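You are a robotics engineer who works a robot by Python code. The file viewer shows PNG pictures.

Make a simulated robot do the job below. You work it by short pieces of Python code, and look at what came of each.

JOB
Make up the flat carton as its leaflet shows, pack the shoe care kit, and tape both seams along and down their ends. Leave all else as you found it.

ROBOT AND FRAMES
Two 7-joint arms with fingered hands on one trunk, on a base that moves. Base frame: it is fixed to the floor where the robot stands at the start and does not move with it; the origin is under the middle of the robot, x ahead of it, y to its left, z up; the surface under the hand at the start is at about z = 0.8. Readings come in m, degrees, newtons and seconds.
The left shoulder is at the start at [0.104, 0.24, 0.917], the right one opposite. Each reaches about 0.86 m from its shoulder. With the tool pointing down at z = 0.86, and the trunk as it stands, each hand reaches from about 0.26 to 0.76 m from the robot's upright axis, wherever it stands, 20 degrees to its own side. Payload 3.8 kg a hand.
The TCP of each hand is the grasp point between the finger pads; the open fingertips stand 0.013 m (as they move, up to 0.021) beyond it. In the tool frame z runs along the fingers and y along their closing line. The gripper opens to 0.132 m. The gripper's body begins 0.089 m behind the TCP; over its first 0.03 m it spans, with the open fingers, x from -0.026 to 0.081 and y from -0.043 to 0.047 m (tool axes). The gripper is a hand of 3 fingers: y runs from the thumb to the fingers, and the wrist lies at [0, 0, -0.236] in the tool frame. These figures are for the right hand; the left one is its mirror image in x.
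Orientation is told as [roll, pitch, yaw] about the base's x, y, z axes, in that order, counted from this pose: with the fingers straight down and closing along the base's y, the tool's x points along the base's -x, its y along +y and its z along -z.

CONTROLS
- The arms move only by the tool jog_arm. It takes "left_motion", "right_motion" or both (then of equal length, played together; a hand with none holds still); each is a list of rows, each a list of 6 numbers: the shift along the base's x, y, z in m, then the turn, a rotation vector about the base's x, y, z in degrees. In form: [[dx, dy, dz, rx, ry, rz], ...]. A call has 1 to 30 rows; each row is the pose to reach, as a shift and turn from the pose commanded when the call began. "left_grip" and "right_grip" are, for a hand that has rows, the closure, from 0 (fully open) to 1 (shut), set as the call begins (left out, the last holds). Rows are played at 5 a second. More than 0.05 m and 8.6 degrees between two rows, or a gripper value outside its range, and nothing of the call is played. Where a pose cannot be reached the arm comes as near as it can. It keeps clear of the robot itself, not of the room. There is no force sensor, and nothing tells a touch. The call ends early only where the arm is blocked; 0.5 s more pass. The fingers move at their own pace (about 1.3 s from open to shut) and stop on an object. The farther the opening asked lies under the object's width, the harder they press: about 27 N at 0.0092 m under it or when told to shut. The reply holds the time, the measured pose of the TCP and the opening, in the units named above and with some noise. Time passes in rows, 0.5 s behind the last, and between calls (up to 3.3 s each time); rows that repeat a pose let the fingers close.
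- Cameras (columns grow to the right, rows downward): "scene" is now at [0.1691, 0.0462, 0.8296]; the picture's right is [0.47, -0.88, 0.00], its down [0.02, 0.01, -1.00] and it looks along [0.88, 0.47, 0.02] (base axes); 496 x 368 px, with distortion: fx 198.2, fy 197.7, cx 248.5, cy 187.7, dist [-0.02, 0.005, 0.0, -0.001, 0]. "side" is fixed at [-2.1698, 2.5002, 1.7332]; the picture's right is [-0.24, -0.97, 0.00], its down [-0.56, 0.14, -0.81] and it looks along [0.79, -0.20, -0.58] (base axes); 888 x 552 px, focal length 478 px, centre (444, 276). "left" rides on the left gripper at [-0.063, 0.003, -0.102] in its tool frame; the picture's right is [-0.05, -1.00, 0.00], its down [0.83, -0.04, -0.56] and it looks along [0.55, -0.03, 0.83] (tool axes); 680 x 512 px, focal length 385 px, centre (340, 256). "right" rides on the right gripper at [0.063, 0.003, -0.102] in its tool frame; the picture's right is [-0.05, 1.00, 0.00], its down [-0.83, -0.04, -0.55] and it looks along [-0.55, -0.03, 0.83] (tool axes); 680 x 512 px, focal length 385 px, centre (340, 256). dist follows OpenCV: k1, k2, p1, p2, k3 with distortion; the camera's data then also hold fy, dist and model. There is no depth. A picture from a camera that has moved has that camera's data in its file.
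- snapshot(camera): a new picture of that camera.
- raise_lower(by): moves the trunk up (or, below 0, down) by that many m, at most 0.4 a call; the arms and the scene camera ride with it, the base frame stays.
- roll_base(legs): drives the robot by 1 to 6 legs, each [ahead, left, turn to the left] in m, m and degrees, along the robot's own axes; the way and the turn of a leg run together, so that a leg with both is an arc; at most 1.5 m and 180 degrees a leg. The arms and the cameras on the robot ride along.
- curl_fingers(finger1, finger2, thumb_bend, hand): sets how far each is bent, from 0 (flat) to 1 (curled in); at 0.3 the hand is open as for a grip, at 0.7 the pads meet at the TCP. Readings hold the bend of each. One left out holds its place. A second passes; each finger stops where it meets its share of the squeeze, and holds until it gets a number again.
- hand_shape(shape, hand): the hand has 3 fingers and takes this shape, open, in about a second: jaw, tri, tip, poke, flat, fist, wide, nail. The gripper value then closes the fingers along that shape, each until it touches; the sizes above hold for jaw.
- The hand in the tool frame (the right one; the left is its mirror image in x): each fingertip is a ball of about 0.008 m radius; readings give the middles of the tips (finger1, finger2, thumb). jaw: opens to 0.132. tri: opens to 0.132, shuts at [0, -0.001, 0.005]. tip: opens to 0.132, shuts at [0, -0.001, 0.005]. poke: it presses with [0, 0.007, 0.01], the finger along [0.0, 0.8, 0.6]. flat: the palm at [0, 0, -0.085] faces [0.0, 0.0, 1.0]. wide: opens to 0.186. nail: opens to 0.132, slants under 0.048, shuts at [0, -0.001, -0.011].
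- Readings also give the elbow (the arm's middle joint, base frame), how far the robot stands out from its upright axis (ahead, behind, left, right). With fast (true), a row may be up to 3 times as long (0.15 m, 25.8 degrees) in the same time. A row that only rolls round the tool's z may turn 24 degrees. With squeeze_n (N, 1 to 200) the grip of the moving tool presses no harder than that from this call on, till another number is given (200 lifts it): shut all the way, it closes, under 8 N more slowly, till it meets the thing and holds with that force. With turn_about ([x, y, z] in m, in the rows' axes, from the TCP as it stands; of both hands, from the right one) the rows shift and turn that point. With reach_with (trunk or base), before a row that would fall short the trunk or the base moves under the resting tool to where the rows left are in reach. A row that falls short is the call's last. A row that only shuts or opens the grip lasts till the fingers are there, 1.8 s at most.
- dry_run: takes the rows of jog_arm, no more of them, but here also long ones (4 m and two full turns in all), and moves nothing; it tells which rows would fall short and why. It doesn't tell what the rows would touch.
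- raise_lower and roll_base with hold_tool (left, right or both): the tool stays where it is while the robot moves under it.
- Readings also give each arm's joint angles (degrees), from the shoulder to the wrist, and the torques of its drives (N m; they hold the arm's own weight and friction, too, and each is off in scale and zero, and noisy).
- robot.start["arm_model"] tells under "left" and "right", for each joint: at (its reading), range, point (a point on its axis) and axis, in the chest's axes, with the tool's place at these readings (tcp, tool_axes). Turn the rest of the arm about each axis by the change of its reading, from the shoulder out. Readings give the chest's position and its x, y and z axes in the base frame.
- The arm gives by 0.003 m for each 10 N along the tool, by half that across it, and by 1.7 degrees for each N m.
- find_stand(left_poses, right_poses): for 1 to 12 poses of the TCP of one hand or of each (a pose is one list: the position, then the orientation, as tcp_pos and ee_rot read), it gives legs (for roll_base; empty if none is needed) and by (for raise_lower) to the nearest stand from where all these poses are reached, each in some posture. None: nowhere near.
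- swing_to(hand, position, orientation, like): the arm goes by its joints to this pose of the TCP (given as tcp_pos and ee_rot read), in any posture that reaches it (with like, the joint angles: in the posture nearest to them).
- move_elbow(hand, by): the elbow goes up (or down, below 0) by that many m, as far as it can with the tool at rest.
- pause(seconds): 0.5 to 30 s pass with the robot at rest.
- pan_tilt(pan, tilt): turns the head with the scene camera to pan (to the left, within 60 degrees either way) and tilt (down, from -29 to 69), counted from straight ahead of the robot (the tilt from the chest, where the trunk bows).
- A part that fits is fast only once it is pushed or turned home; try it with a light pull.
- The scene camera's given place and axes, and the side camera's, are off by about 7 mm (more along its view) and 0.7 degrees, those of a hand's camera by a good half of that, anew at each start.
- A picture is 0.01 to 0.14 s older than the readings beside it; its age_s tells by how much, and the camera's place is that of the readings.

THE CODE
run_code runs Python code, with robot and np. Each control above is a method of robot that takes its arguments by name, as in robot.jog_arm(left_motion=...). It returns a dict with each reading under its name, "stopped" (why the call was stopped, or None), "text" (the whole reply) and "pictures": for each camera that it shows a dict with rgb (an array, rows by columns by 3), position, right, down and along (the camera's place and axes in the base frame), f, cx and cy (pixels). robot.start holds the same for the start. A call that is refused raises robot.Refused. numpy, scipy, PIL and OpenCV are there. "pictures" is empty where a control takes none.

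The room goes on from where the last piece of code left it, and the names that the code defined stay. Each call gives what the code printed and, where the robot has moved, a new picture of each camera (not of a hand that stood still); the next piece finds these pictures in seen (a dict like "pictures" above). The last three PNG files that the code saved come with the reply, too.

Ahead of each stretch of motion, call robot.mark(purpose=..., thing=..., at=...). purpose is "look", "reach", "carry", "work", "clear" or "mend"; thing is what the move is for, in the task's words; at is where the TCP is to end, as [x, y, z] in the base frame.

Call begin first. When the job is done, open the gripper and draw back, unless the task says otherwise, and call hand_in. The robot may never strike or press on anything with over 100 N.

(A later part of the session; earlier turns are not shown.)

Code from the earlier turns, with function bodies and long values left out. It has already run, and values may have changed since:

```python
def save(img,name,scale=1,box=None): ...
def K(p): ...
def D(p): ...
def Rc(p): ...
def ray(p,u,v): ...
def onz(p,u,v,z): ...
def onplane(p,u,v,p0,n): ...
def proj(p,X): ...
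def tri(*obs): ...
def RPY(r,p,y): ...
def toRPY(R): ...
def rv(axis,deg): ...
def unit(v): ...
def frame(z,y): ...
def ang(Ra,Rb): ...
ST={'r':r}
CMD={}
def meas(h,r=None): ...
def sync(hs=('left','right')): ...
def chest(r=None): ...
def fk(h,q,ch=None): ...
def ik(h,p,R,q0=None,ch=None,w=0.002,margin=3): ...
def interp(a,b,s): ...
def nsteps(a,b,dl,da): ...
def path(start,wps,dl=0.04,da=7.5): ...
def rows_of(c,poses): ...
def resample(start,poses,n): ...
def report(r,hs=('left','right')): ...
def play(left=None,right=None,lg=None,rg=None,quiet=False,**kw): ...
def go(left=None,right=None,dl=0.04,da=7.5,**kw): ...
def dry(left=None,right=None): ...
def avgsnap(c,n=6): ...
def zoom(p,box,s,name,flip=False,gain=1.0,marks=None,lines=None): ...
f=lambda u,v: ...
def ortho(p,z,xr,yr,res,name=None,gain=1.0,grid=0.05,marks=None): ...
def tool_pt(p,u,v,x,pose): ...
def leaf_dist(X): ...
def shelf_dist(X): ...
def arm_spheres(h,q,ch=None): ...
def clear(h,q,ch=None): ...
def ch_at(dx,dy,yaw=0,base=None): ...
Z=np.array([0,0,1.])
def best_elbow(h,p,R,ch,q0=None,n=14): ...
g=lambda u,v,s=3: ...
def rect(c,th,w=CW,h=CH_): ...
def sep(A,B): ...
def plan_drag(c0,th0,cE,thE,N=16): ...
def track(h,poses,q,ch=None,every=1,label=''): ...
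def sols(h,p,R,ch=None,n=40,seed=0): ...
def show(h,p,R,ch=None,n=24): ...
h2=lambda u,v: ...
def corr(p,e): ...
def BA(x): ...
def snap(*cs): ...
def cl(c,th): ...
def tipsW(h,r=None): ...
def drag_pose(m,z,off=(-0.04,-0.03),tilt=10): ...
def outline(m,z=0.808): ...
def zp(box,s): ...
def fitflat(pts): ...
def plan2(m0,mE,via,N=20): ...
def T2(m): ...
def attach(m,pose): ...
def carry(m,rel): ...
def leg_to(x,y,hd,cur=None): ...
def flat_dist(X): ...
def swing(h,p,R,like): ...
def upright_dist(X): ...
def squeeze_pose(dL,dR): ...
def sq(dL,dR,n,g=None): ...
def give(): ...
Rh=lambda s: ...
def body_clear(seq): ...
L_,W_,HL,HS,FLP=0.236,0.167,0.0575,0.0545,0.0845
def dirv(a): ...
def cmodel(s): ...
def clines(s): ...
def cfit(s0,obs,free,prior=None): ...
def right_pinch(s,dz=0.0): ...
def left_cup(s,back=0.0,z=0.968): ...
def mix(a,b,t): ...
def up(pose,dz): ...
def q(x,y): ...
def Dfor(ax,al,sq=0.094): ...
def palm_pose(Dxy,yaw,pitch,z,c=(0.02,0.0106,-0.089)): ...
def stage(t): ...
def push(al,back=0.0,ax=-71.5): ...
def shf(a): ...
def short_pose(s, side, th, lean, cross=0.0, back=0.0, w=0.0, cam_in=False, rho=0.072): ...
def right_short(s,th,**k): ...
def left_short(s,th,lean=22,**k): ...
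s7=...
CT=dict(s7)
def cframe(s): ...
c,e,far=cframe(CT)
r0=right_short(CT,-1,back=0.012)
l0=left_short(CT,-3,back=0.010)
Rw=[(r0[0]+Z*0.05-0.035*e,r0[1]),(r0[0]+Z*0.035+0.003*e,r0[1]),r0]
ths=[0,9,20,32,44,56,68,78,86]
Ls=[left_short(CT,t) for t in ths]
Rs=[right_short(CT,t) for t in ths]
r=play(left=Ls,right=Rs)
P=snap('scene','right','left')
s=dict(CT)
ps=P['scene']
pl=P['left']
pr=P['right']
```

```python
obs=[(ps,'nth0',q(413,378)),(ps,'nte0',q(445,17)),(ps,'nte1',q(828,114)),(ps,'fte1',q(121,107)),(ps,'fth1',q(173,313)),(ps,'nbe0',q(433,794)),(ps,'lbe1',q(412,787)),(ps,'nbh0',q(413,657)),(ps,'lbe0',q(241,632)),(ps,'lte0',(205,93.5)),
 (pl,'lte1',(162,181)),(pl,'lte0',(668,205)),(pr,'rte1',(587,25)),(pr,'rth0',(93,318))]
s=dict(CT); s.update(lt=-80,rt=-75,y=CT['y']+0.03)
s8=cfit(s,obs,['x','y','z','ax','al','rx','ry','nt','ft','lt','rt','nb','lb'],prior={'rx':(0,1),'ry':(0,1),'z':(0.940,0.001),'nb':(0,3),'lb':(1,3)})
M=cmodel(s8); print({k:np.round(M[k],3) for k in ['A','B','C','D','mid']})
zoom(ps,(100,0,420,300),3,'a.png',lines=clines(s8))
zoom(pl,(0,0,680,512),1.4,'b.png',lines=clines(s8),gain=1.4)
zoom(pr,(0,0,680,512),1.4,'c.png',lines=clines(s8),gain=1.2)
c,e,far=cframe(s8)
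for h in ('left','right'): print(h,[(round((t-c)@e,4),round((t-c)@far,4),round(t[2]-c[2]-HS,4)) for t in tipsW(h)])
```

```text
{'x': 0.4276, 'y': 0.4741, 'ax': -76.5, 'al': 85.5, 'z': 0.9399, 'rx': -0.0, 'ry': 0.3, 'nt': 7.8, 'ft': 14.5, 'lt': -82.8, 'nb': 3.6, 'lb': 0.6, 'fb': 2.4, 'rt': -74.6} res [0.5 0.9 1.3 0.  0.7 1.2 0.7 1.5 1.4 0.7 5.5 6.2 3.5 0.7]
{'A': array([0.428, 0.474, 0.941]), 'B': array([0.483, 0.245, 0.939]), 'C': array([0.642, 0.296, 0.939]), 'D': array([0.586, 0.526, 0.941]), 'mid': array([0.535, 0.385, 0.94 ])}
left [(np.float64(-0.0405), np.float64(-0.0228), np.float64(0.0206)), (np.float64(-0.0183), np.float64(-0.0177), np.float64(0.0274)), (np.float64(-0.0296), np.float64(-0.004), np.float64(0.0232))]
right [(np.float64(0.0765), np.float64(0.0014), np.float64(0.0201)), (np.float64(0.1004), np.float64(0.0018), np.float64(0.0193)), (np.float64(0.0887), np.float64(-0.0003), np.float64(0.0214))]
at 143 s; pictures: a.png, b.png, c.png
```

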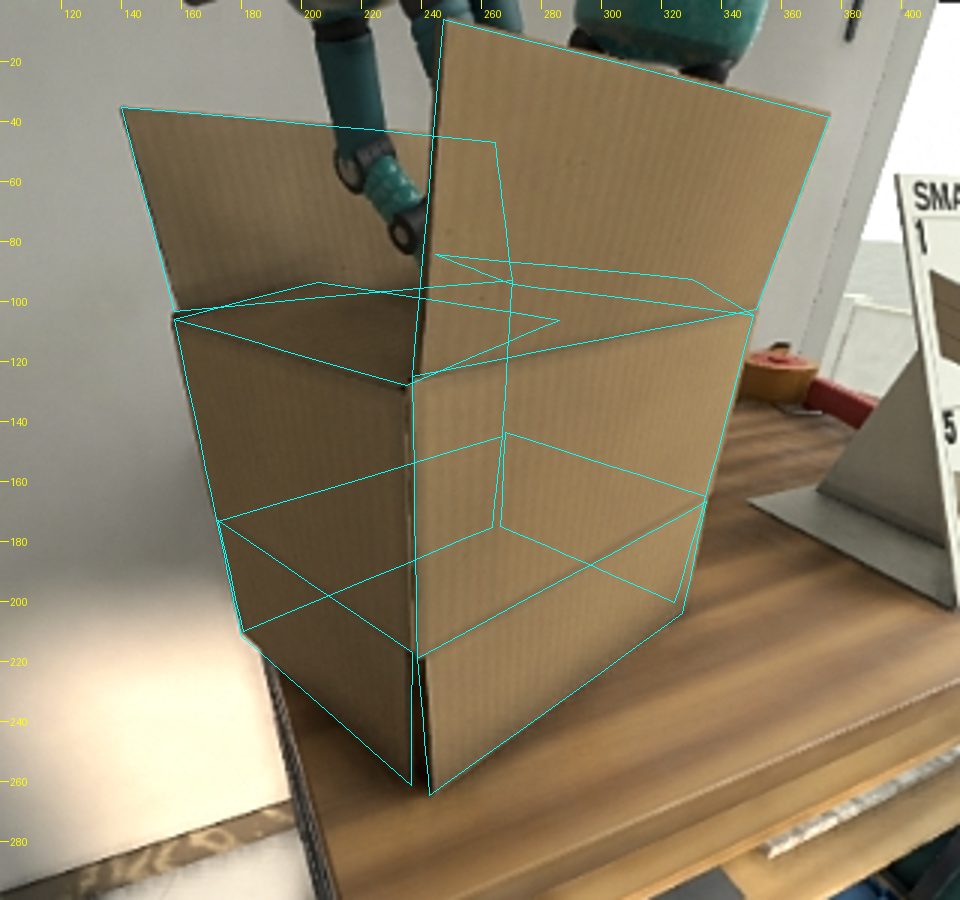

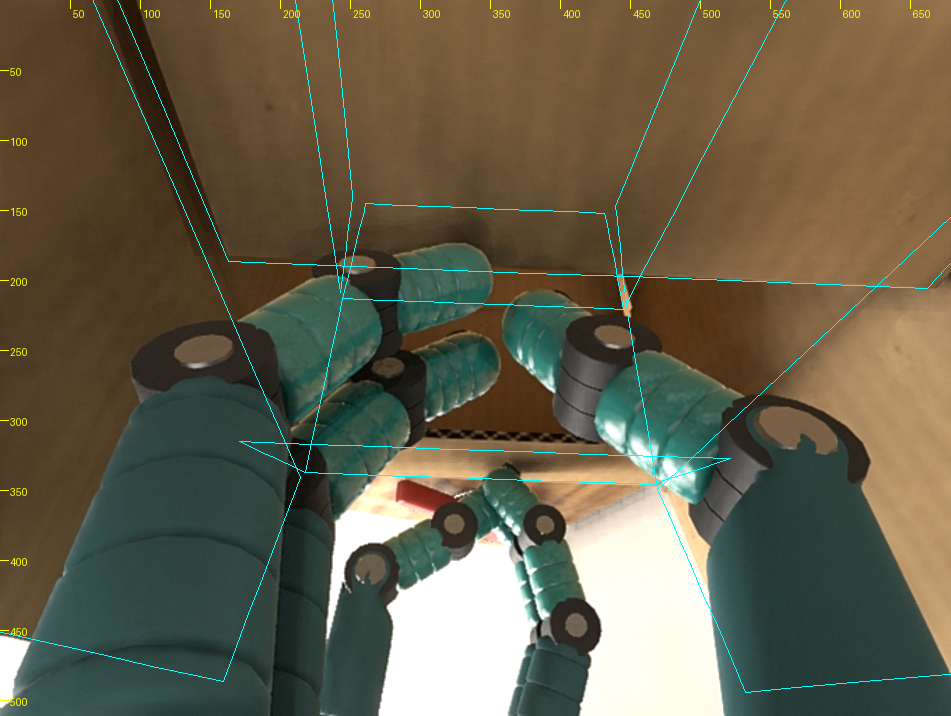

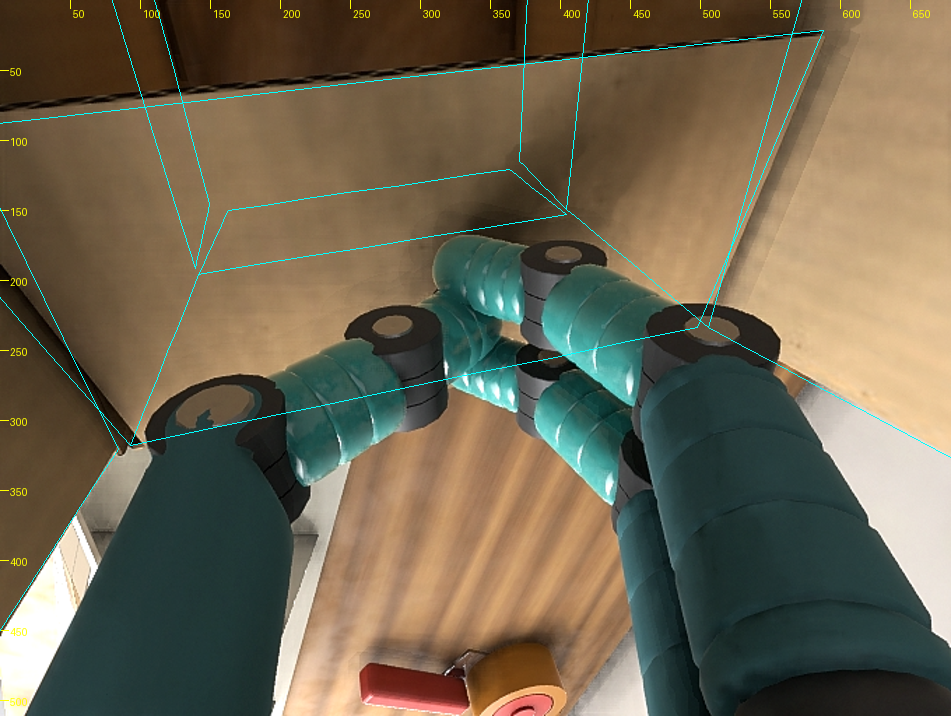

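```python
CT=dict(s8); CT.update(z=0.940,rx=0,ry=0)
la=left_short(CT,83,rho=0.068); ra=right_short(CT,77)
Lh=CMD['left']; Rh=CMD['right']
Ls=[interp(Lh,la,0.5),la,la,la]+[left_short(CT,t,rho=0.068) for t in (88,94,100,106)]
Rs=[Rh,Rh,interp(Rh,ra,0.5),ra]+[right_short(CT,t) for t in (85,93,100,106)]
r=play(left=Ls,right=Rs)
P=snap('scene','right','left')
s=dict(CT); s.update(lt=-106,rt=-106)
zoom(P['scene'],(100,0,420,300),3,'a.png',lines=clines(s))
zoom(P['left'],(0,0,680,512),1.4,'b.png',lines=clines(s),gain=1.4)
zoom(P['right'],(0,0,680,512),1.4,'c.png',lines=clines(s),gain=1.4)
```

```text
left tcp [0.5191 0.4448 1.0024] rpy [-0.1, 22.3, 104.6] err mm [0.1 0.1 2.5] deg 0.3 w 0.0003 
   q [141.0, 34.7, -136.2, 102.0, -37.3, 22.7, 89.5] elb [0.4241, 0.7452, 1.4152] tq [17.66, 2.29, 3.31, -3.59, -0.17, -0.44, 0.11]
right tcp [0.5559 0.3334 0.9987] rpy [14.1, -0.3, -75.3] err mm [0.4 1.3 3.6] deg 0.3 w 0.0 
   q [91.6, 44.2, -66.3, 81.5, 86.0, -81.8, 17.1] elb [0.2321, 0.1857, 1.1999] tq [14.37, 5.09, 5.41, 0.32, 0.21, 0.06, 0.07]
t 145.2 stopped None {} chest [0.0611, 0.6465, 1.179] base [0.0685, 0.6418, -24.4]
at 145 s; pictures: scene, right, left, side, a.png, b.png, c.png
```

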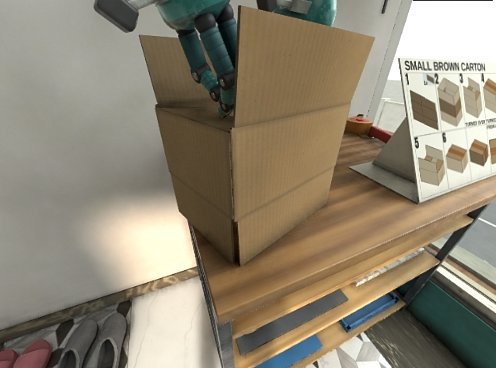

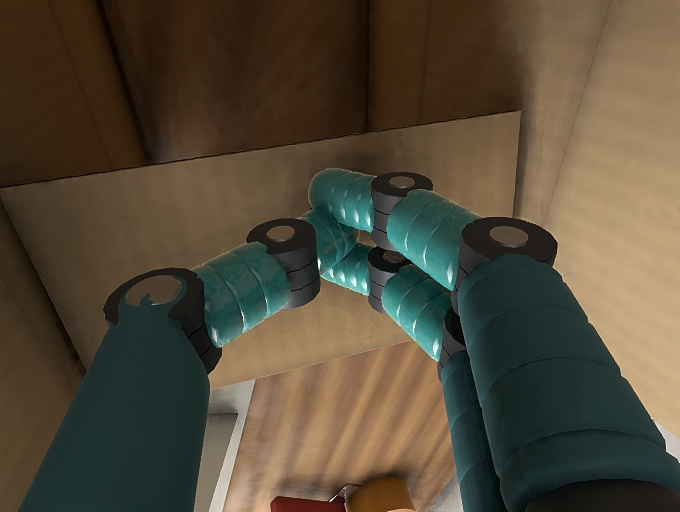

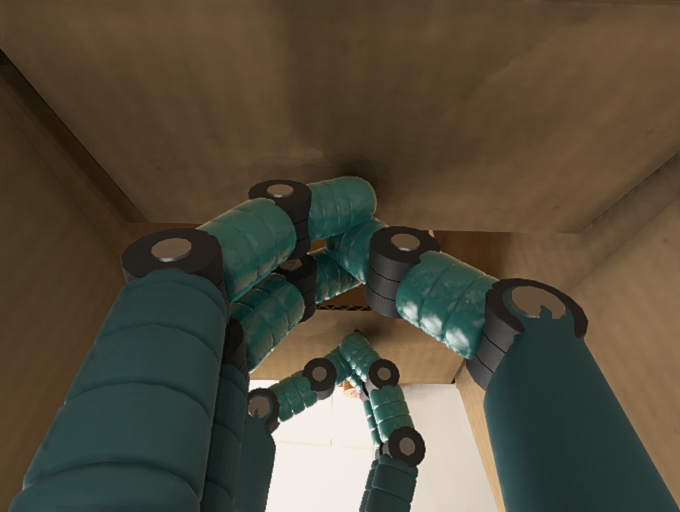

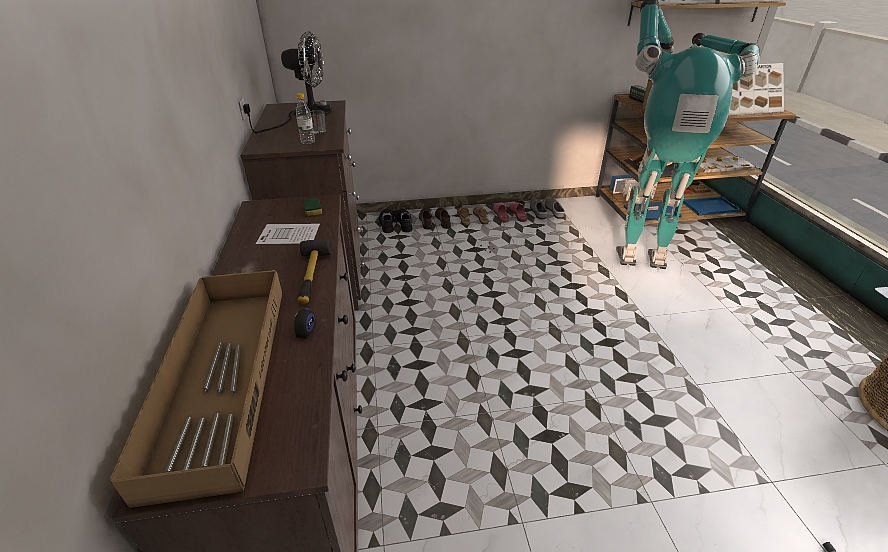

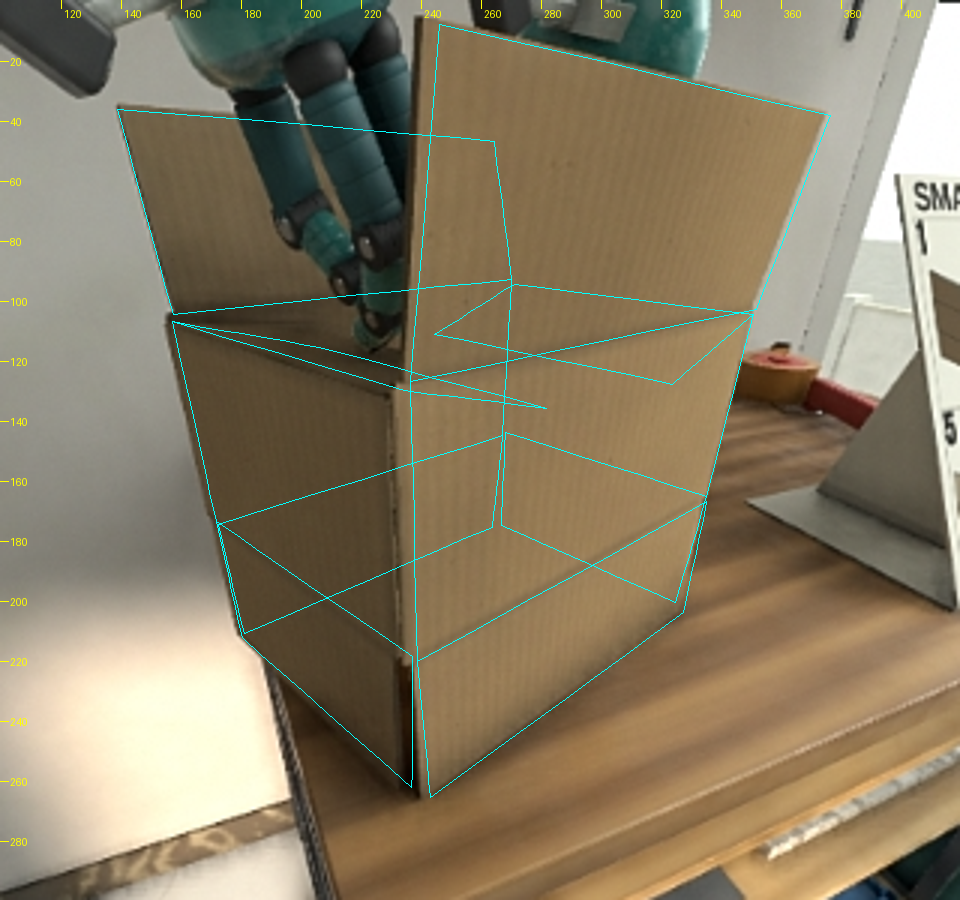

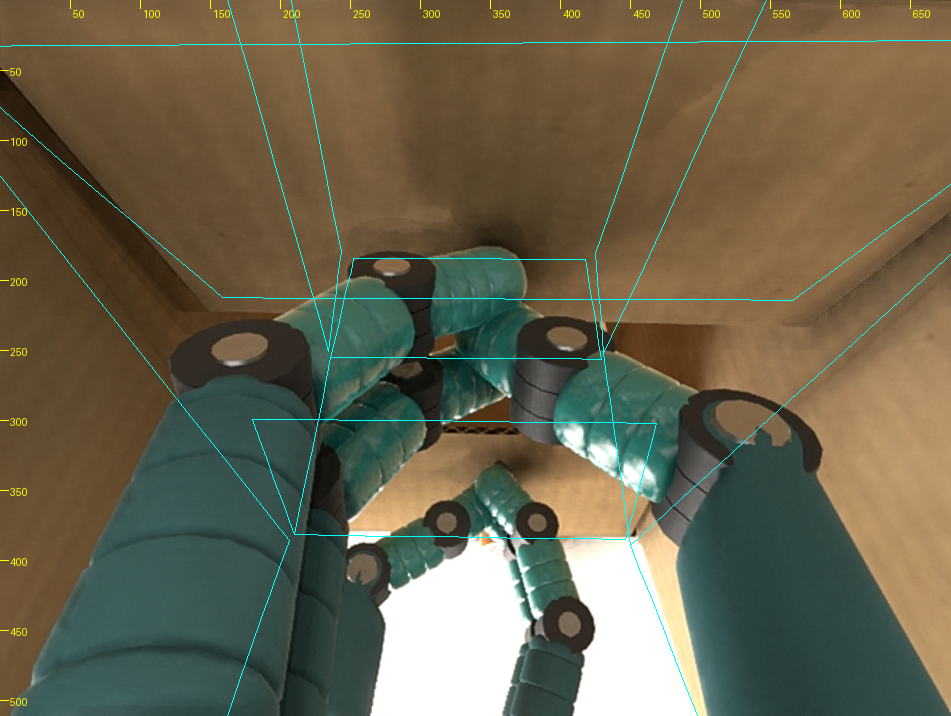

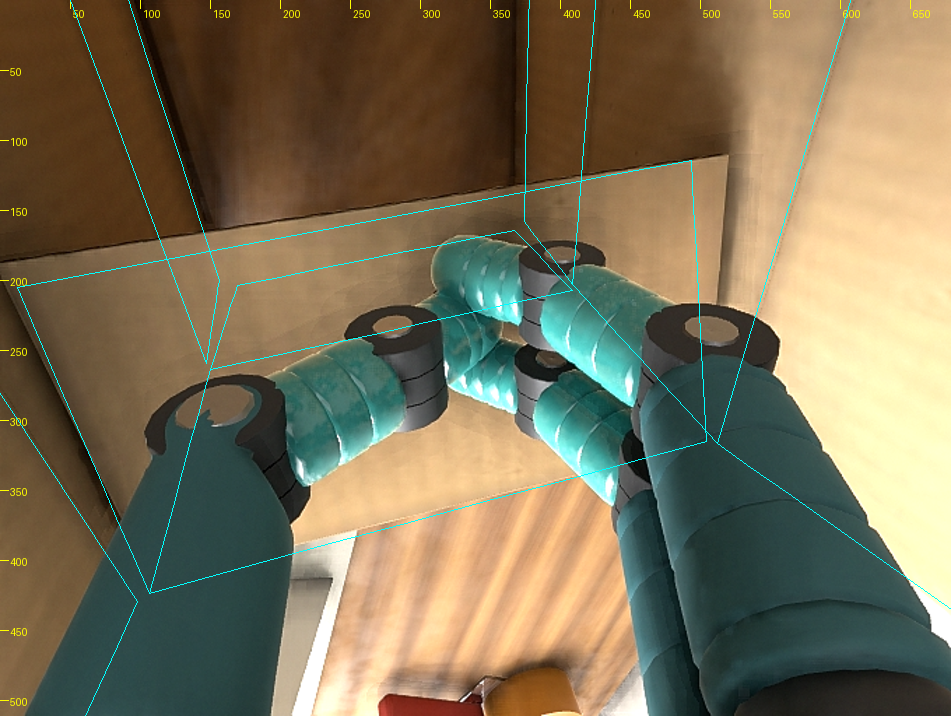

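```python
CT['y']+=0.003
c,e,far=cframe(CT)
ths=[113,120,127,133,139]
def sh(pose,v): return (pose[0]+v,pose[1])
Ls=[sh(left_short(CT,t,rho=0.068),e*0.02*(i+1)/5) for i,t in enumerate(ths)]; Rs=[sh(right_short(CT,t,rho=0.07),e*0.02*(i+1)/5) for i,t in enumerate(ths)]
r=play(left=Ls,right=Rs)
P=snap('scene','right','left')
s=dict(CT); s.update(lt=-135,rt=-135,x=CT['x']+0.02*e[0],y=CT['y']+0.02*e[1])
zoom(P['scene'],(100,0,420,300),3,'a.png',lines=clines(s))
zoom(P['left'],(0,0,680,512),1.4,'b.png',lines=clines(s),gain=1.4)
zoom(P['right'],(0,0,680,512),1.4,'c.png',lines=clines(s),gain=1.4)
```

```text
left tcp [0.5219 0.4312 0.9744] rpy [-0.2, 22.6, 104.6] err mm [-0.7 -3.   3.9] deg 0.6 w 0.0003 
   q [137.7, 31.0, -136.9, 99.5, -37.7, 19.6, 90.0] elb [0.4269, 0.7246, 1.397] tq [16.76, 2.16, 3.22, -3.18, -0.09, -0.1, 0.08]
right tcp [0.5614 0.3095 0.9716] rpy [14.0, 0.0, -75.1] err mm [-1.5  2.6  3.8] deg 0.2 w 0.0 
   q [88.7, 44.0, -66.7, 77.7, 85.0, -79.3, 12.5] elb [0.2315, 0.1849, 1.186] tq [14.56, 7.63, 5.71, -1.01, -0.87, 0.01, -0.04]
t 146.7 stopped None {} chest [0.0617, 0.6484, 1.1774] base [0.0685, 0.6418, -24.4]
at 147 s; pictures: scene, right, left, side, a.png, b.png, c.png
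```

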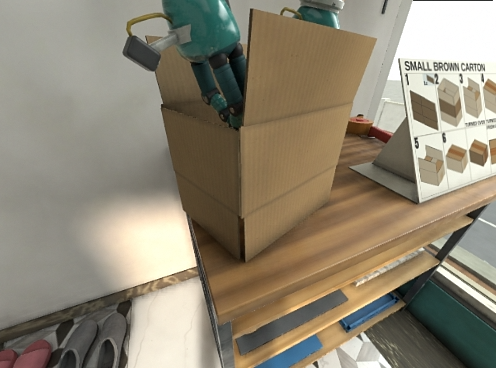

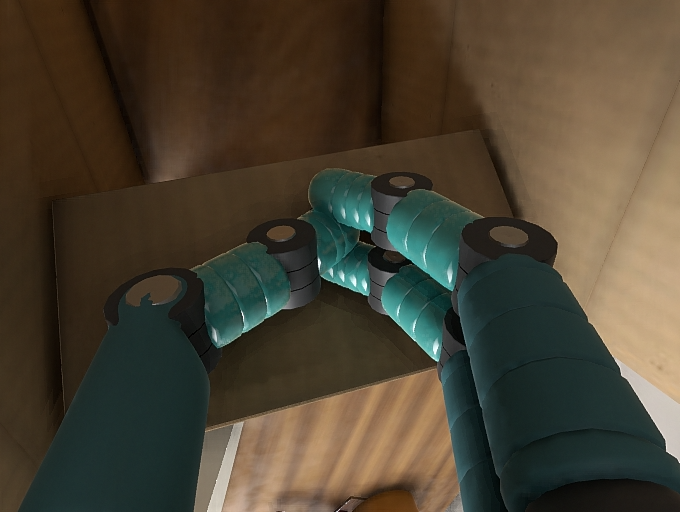

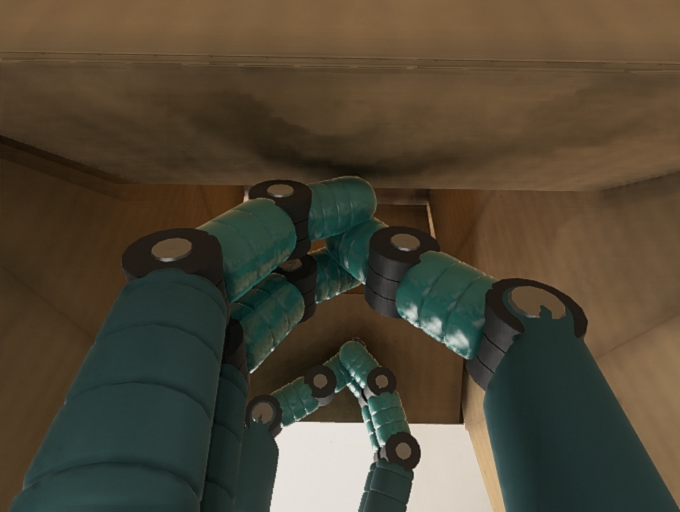

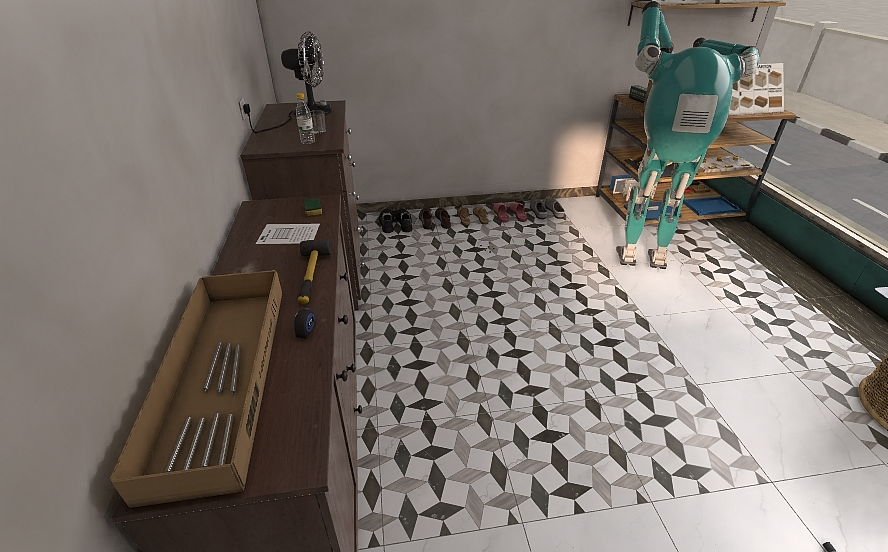

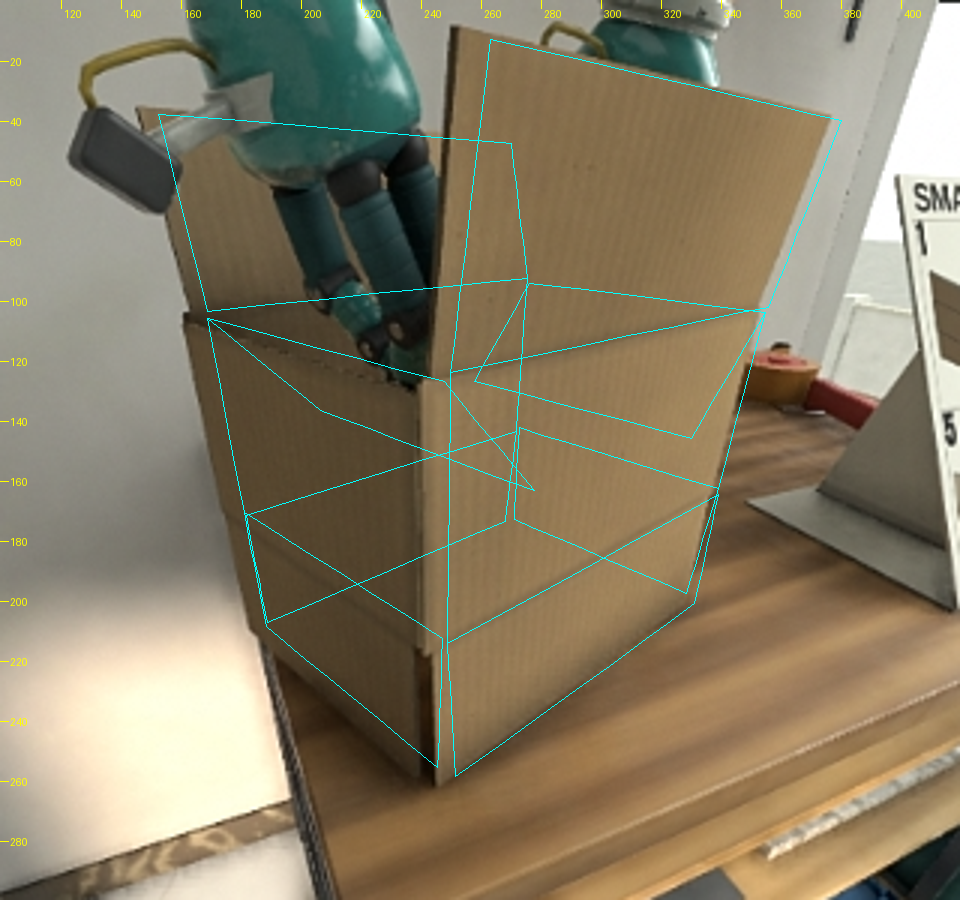

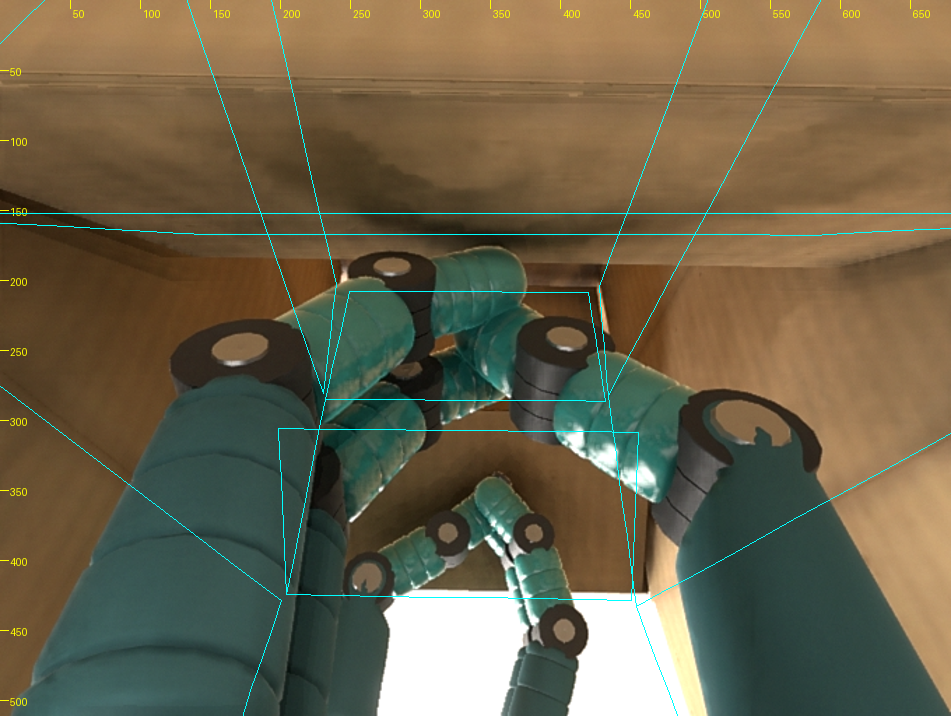

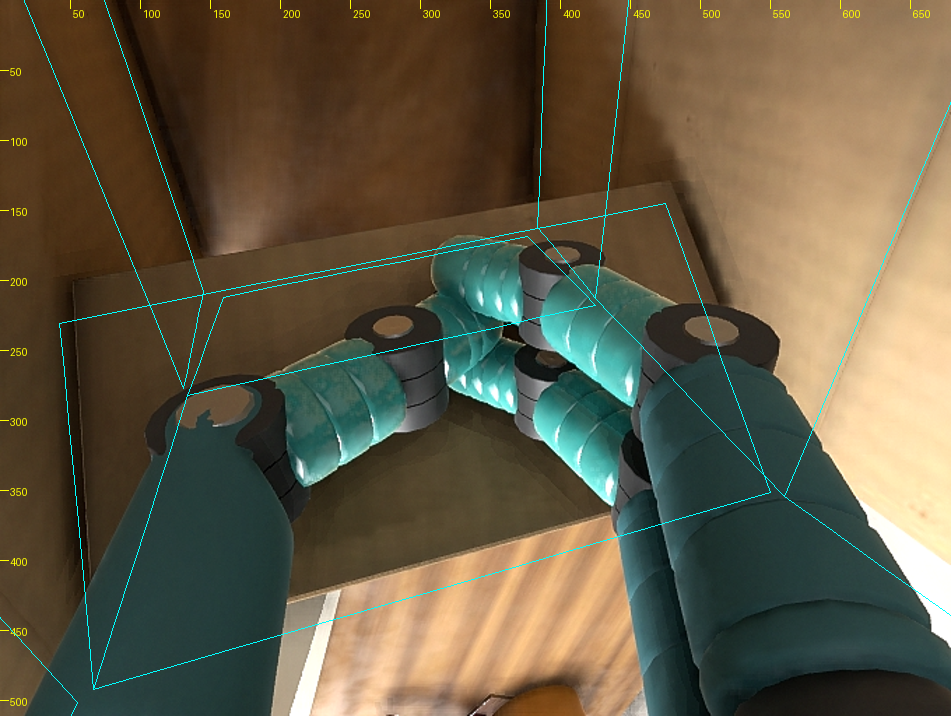

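```python
ps=P['scene']; pl=P['left']; pr=P['right']
obs=[(ps,'nth0',q(421,378)),(ps,'nte0',q(459,26)),(ps,'nte1',q(834,116)),(ps,'fte1',q(136,107)),(ps,'fth1',q(184,313)),(ps,'nbe0',q(440,786)),(ps,'lbe1',q(420,778)),(ps,'nbh0',q(424,651)),(ps,'lbe0',q(252,630)),
 (pl,'lte1',(122,183)),(pl,'lte0',(603,190)),(pr,'rte1',(480,129)),(pr,'rte0',(53,199)),(pl,'rth1',(462,423))]
s9=cfit(s,obs,['x','y','z','ax','al','rx','ry','nt','ft','lt','rt','nb','lb'],prior={'rx':(0,1),'ry':(0,1),'z':(0.940,0.001),'nb':(0,3),'lb':(1,3)})
M=cmodel(s9); print({k:np.round(M[k],3) for k in ['A','B','C','D','mid']})
zoom(pl,(0,0,680,512),1.4,'b.png',lines=clines(s9),gain=1.4)
zoom(pr,(0,0,680,512),1.4,'c.png',lines=clines(s9),gain=1.2)
c,e,far=cframe(s9)
for h in ('left','right'): print(h,[np.round([(t-c)@e,(t-c)@far,t[2]-c[2]-HS],4) for t in tipsW(h)])
```

```text
{'x': 0.4283, 'y': 0.4729, 'ax': -75.5, 'al': 87.7, 'z': 0.9407, 'rx': -0.2, 'ry': 0.1, 'nt': 11.4, 'ft': 10.0, 'lt': -123.9, 'nb': 1.3, 'lb': -1.7, 'fb': 2.4, 'rt': -141.9} res [ 2.2  0.9  0.7  0.9  0.1  4.   0.8  2.7  0.9  4.5 10.1  1.   0.6  2.5]
{'A': array([0.428, 0.473, 0.941]), 'B': array([0.487, 0.244, 0.941]), 'C': array([0.647, 0.293, 0.94 ]), 'D': array([0.588, 0.521, 0.941]), 'mid': array([0.538, 0.383, 0.941])}
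left [array([-0.0611, -0.0048, -0.0274]), array([-0.0389, -0.0036, -0.0191]), array([-0.051 , -0.003 , -0.0214])]
right [array([ 0.0658,  0.0044, -0.0261]), array([ 0.0895,  0.004 , -0.0267]), array([ 0.0772,  0.0031, -0.0252])]
at 147 s; pictures: b.png, c.png
```

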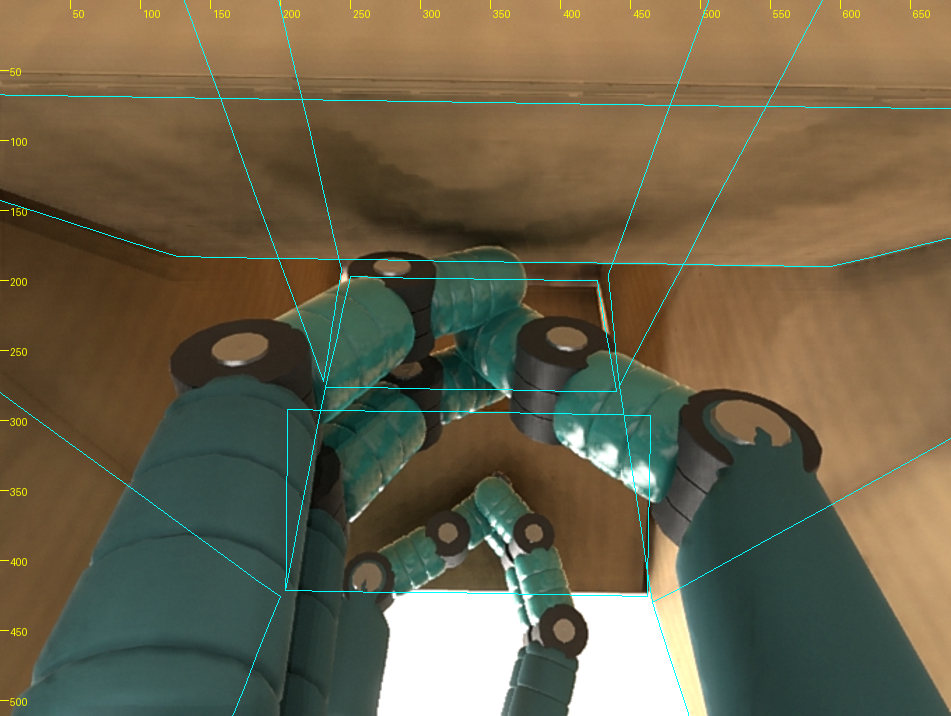

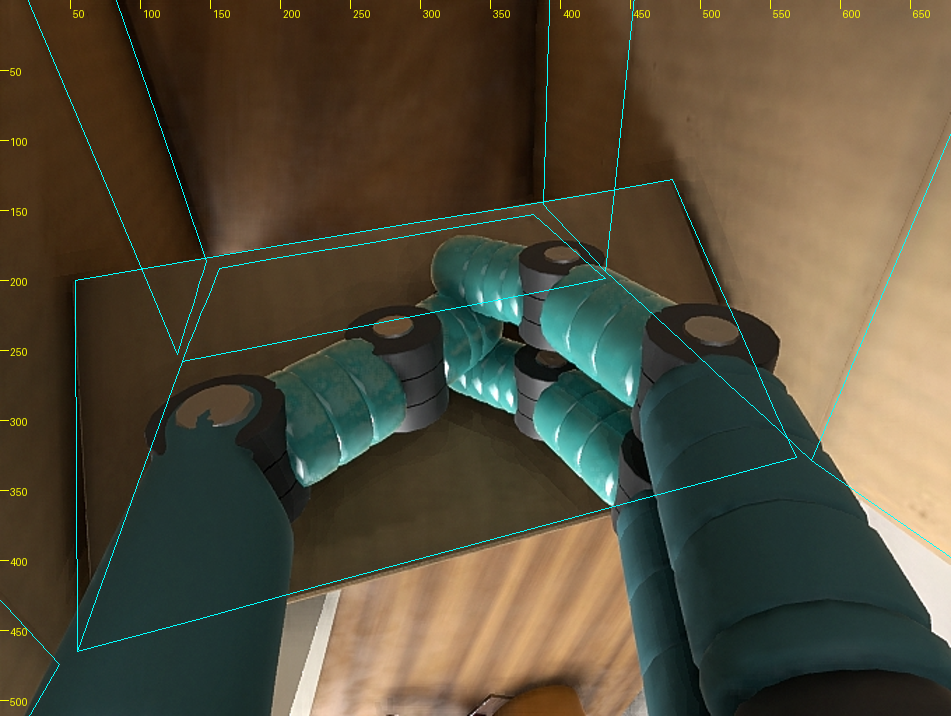

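```python
CT=dict(s9); CT.update(z=0.940,rx=0,ry=0)
c,e,far=cframe(CT); HT=c[2]+HL
Lt=left_short(CT,141,rho=0.066)
R0=CMD['right'][1]
a1=right_short(CT,115); a2=right_short(CT,85)
top=(c+e*0.005+far*(-0.012)+Z*(HL+0.135),R0)
Rs=path(CMD['right'],[a1,a2,(a2[0]+Z*0.06-e*0.02,R0),top],0.028)
Ls=[interp(CMD['left'],Lt,0.5),Lt]+[Lt]*(len(Rs)-2)
robot.mark(purpose='reach',thing='long flaps of the carton',at=[float(v) for v in top[0]])
r=play(left=Ls,right=Rs,rg=0.3)
r=robot.hand_shape(shape='wide',hand='right'); ST['r']=r; print(r['right_fingertips'],r['right_gripper_width'])
P=snap('scene','right','left')
s=dict(CT); s.update(lt=-138,rt=-95)
zoom(P['scene'],(100,0,420,300),3,'a.png',lines=clines(s))
zoom(P['left'],(0,0,680,512),1.4,'b.png',lines=clines(s),gain=1.4)
zoom(P['right'],(0,0,680,512),1.4,'c.png',lines=clines(s),gain=1.2)
```

```text
left tcp [0.5189 0.4502 0.9703] rpy [-0.1, 22.0, 105.1] err mm [-0.7  0.2 -0.1] deg 76.4 w 0.0003 
   q [139.0, 32.1, -138.8, 102.9, -37.9, 18.0, 90.5] elb [0.426, 0.7345, 1.4041] tq [17.93, 2.55, 3.24, -2.62, -0.06, 0.09, 0.08]
right tcp [0.5266 0.3737 1.1323] rpy [14.1, -0.1, -75.3] err mm [-0.8 -1.1 -0.2] deg 76.4 w 0.0931 
   q [103.5, 45.1, -60.3, 84.4, 94.2, -94.3, 24.1] elb [0.2366, 0.2012, 1.2692] tq [15.69, 5.03, 6.98, -0.59, -0.08, 0.15, 0.05]
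t 148.9 stopped None {} chest [0.0614, 0.6481, 1.1783] base [0.0685, 0.6419, -24.4]
[[0.0114, 0.1013, -0.0117], [-0.0112, 0.1008, -0.0122], [0.0001, -0.1005, -0.0127]] 0.1569
at 150 s; pictures: scene, right, left, side, a.png, b.png, c.png
```

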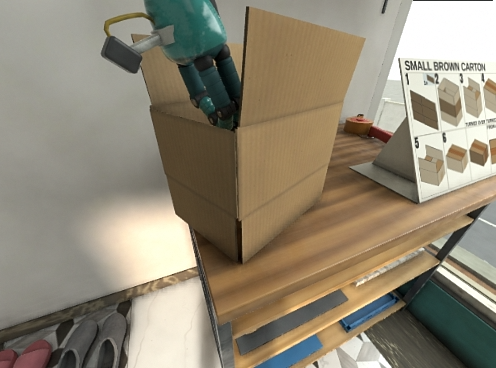

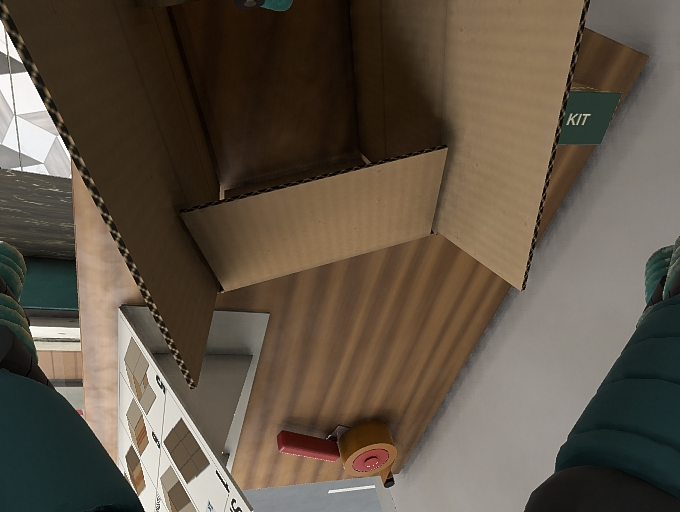

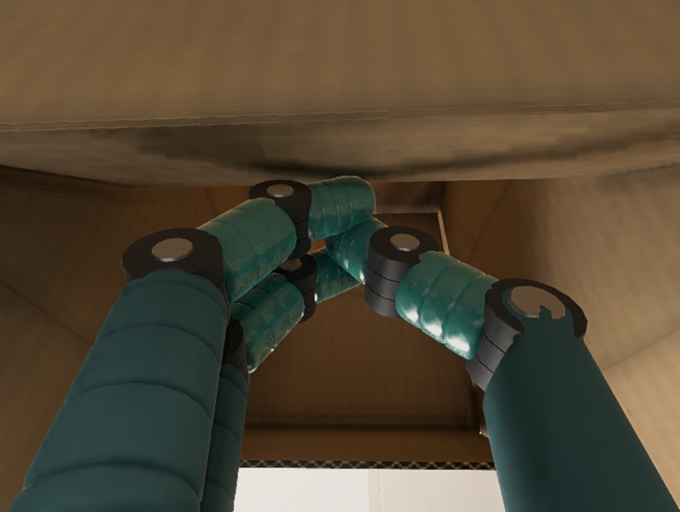

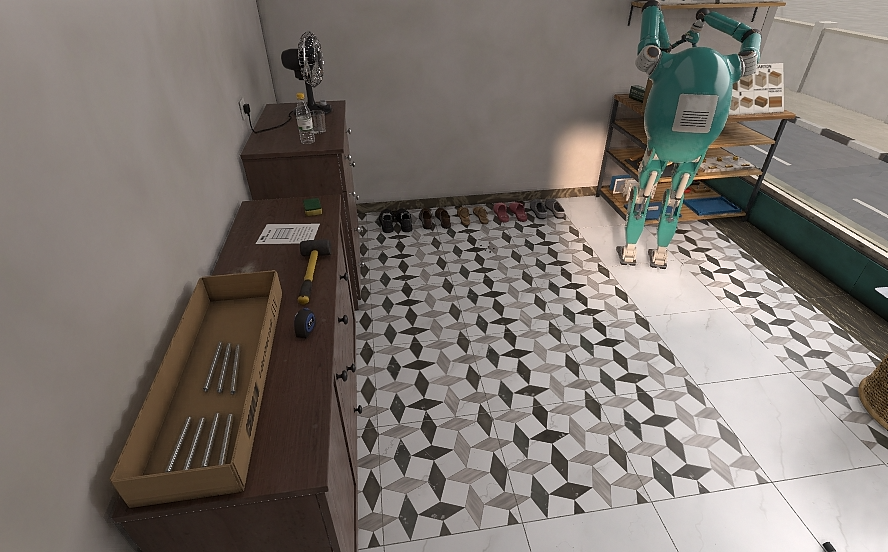

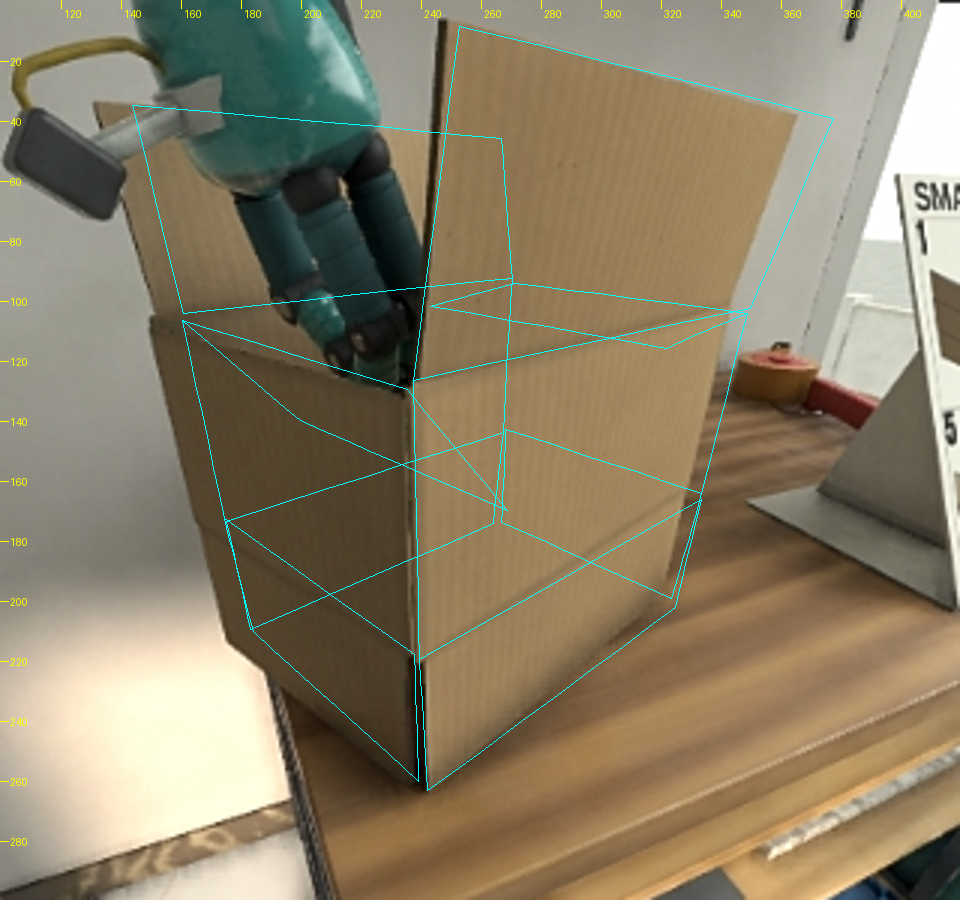

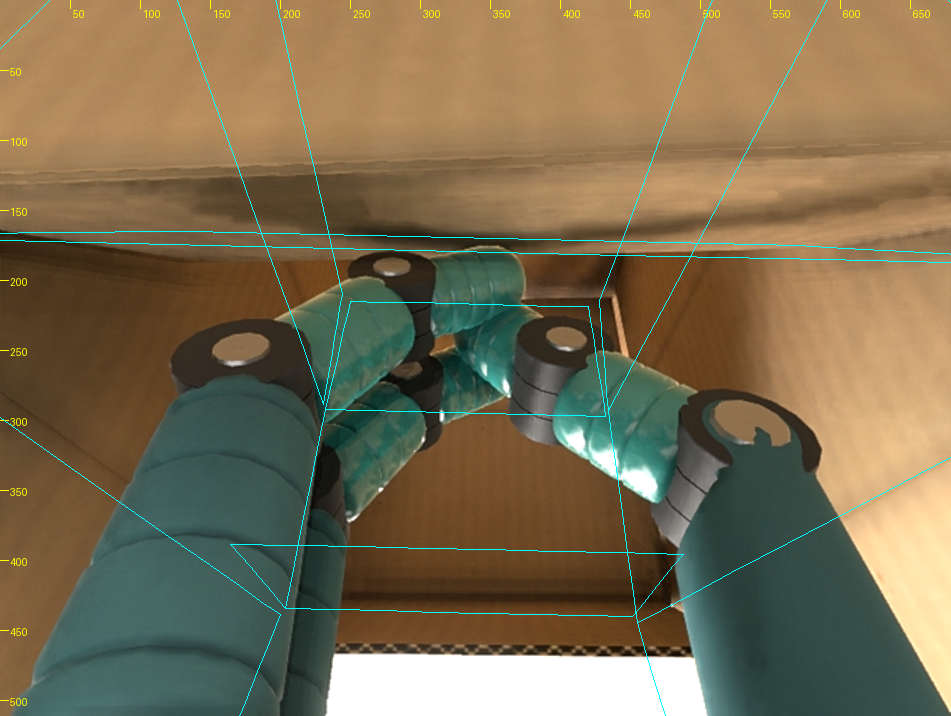

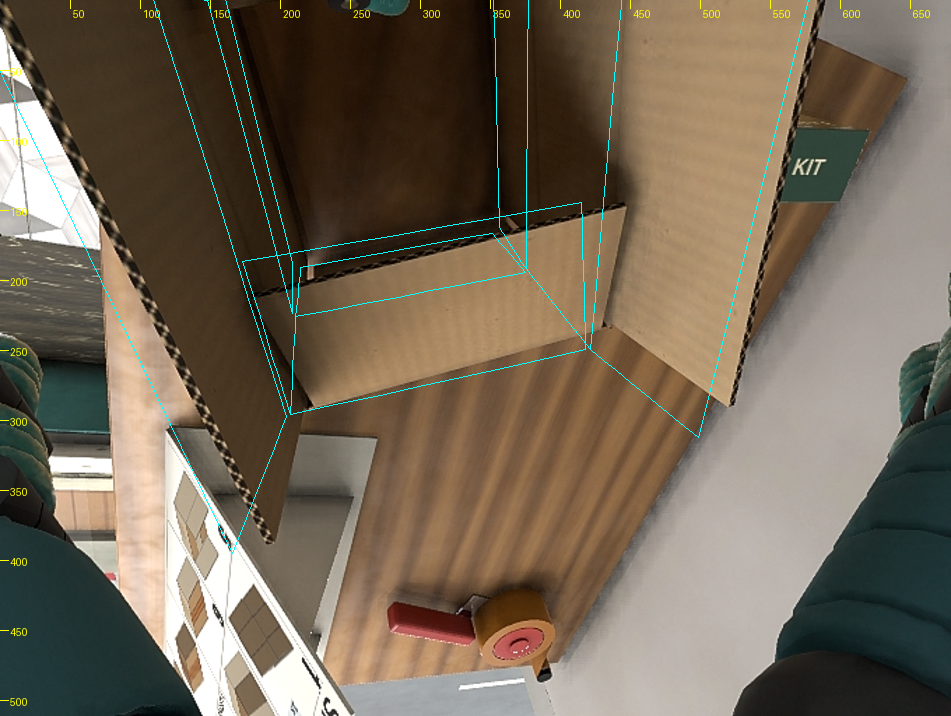

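```python
R0=np.diag([-1.,1.,-1.]); report(ST['r'],['left','right'])
ps=P['scene']; pl=P['left']; pr=P['right']
obs=[(ps,'nth0',q(413,381)),(ps,'nte0',q(447,19)),(ps,'nte1',q(798,114)),(ps,'fte1',q(94,102)),(ps,'fth1',q(152,317)),(ps,'nbe0',q(428,789)),(ps,'lbe1',q(414,787)),(ps,'nbh0',q(418,660)),(ps,'lbe0',q(227,640)),
 (pr,'rte1',(446,146)),(pr,'rte0',(181,212)),(pr,'rth0',(222,292)),(pr,'rth1',(432,234)),(pr,'fte0',(523,290)),(pr,'nte1',(193,388)),(pl,'rte1',(497,468))]
s=dict(CT); s.update(lt=-130,rt=-70)
s10=cfit(s,obs[:-1],['x','y','z','ax','al','rx','ry','nt','ft','rt','nb','lb'],prior={'rx':(0,1),'ry':(0,2),'z':(0.940,0.002),'nb':(0,3),'lb':(1,3)})
M=cmodel(s10); print({k:np.round(M[k],3) for k in ['A','B','C','D','mid']})
zoom(pl,(0,0,680,512),1.4,'b.png',lines=clines(s10),gain=1.4)
zoom(pr,(0,0,680,512),1.4,'c.png',lines=clines(s10),gain=1.2)
c,e,far=cframe(s10)
for h in ('left','right'): print(h,[np.round([(t-c)@e,(t-c)@far,t[2]-c[2]-HS],4) for t in tipsW(h)])
```

```text
left tcp [0.5189 0.4501 0.9703] rpy [-0.1, 22.0, 105.1] err mm [-0.7  0.1 -0.1] deg 0.1 w 0.0003 
   q [139.1, 32.1, -138.8, 102.9, -37.9, 18.0, 90.5] elb [0.426, 0.7345, 1.4041] tq [17.44, 2.09, 3.36, -2.88, -0.04, 0.02, 0.09]
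right tcp [0.5269 0.376  1.133 ] rpy [14.1, -0.1, -75.3] err mm [-0.5  1.2  0.5] deg 0.1 w 0.1569 
   q [103.5, 45.0, -60.3, 84.1, 94.2, -94.4, 23.9] elb [0.2366, 0.2012, 1.2692] tq [14.99, 4.52, 6.75, -0.62, -0.11, 0.31, -0.02]
t 149.8 stopped None {} chest [0.0614, 0.6481, 1.1783] base [0.0685, 0.6418, -24.4]
{'x': 0.4272, 'y': 0.4742, 'ax': -72.6, 'al': 86.7, 'z': 0.9408, 'rx': -0.0, 'ry': -0.1, 'nt': 8.9, 'ft': 12.2, 'lt': -130, 'nb': 0.7, 'lb': 0.7, 'fb': 2.4, 'rt': -72.0} res [0.8 0.5 0.7 0.7 1.6 1.  0.5 0.4 1.8 0.5 1.9 0.5 0.7 0.4 1.4]
{'A': array([0.427, 0.474, 0.941]), 'B': array([0.498, 0.249, 0.941]), 'C': array([0.654, 0.308, 0.941]), 'D': array([0.583, 0.533, 0.941]), 'mid': array([0.541, 0.391, 0.941])}
left [array([-0.0731, -0.0038, -0.0315]), array([-0.0508, -0.0037, -0.0234]), array([-0.0629, -0.0024, -0.0256])]
right [array([0.0046, 0.0782, 0.1737]), array([0.0272, 0.0762, 0.1741]), array([ 0.0039, -0.1181,  0.1255])]
at 150 s; pictures: b.png, c.png
```

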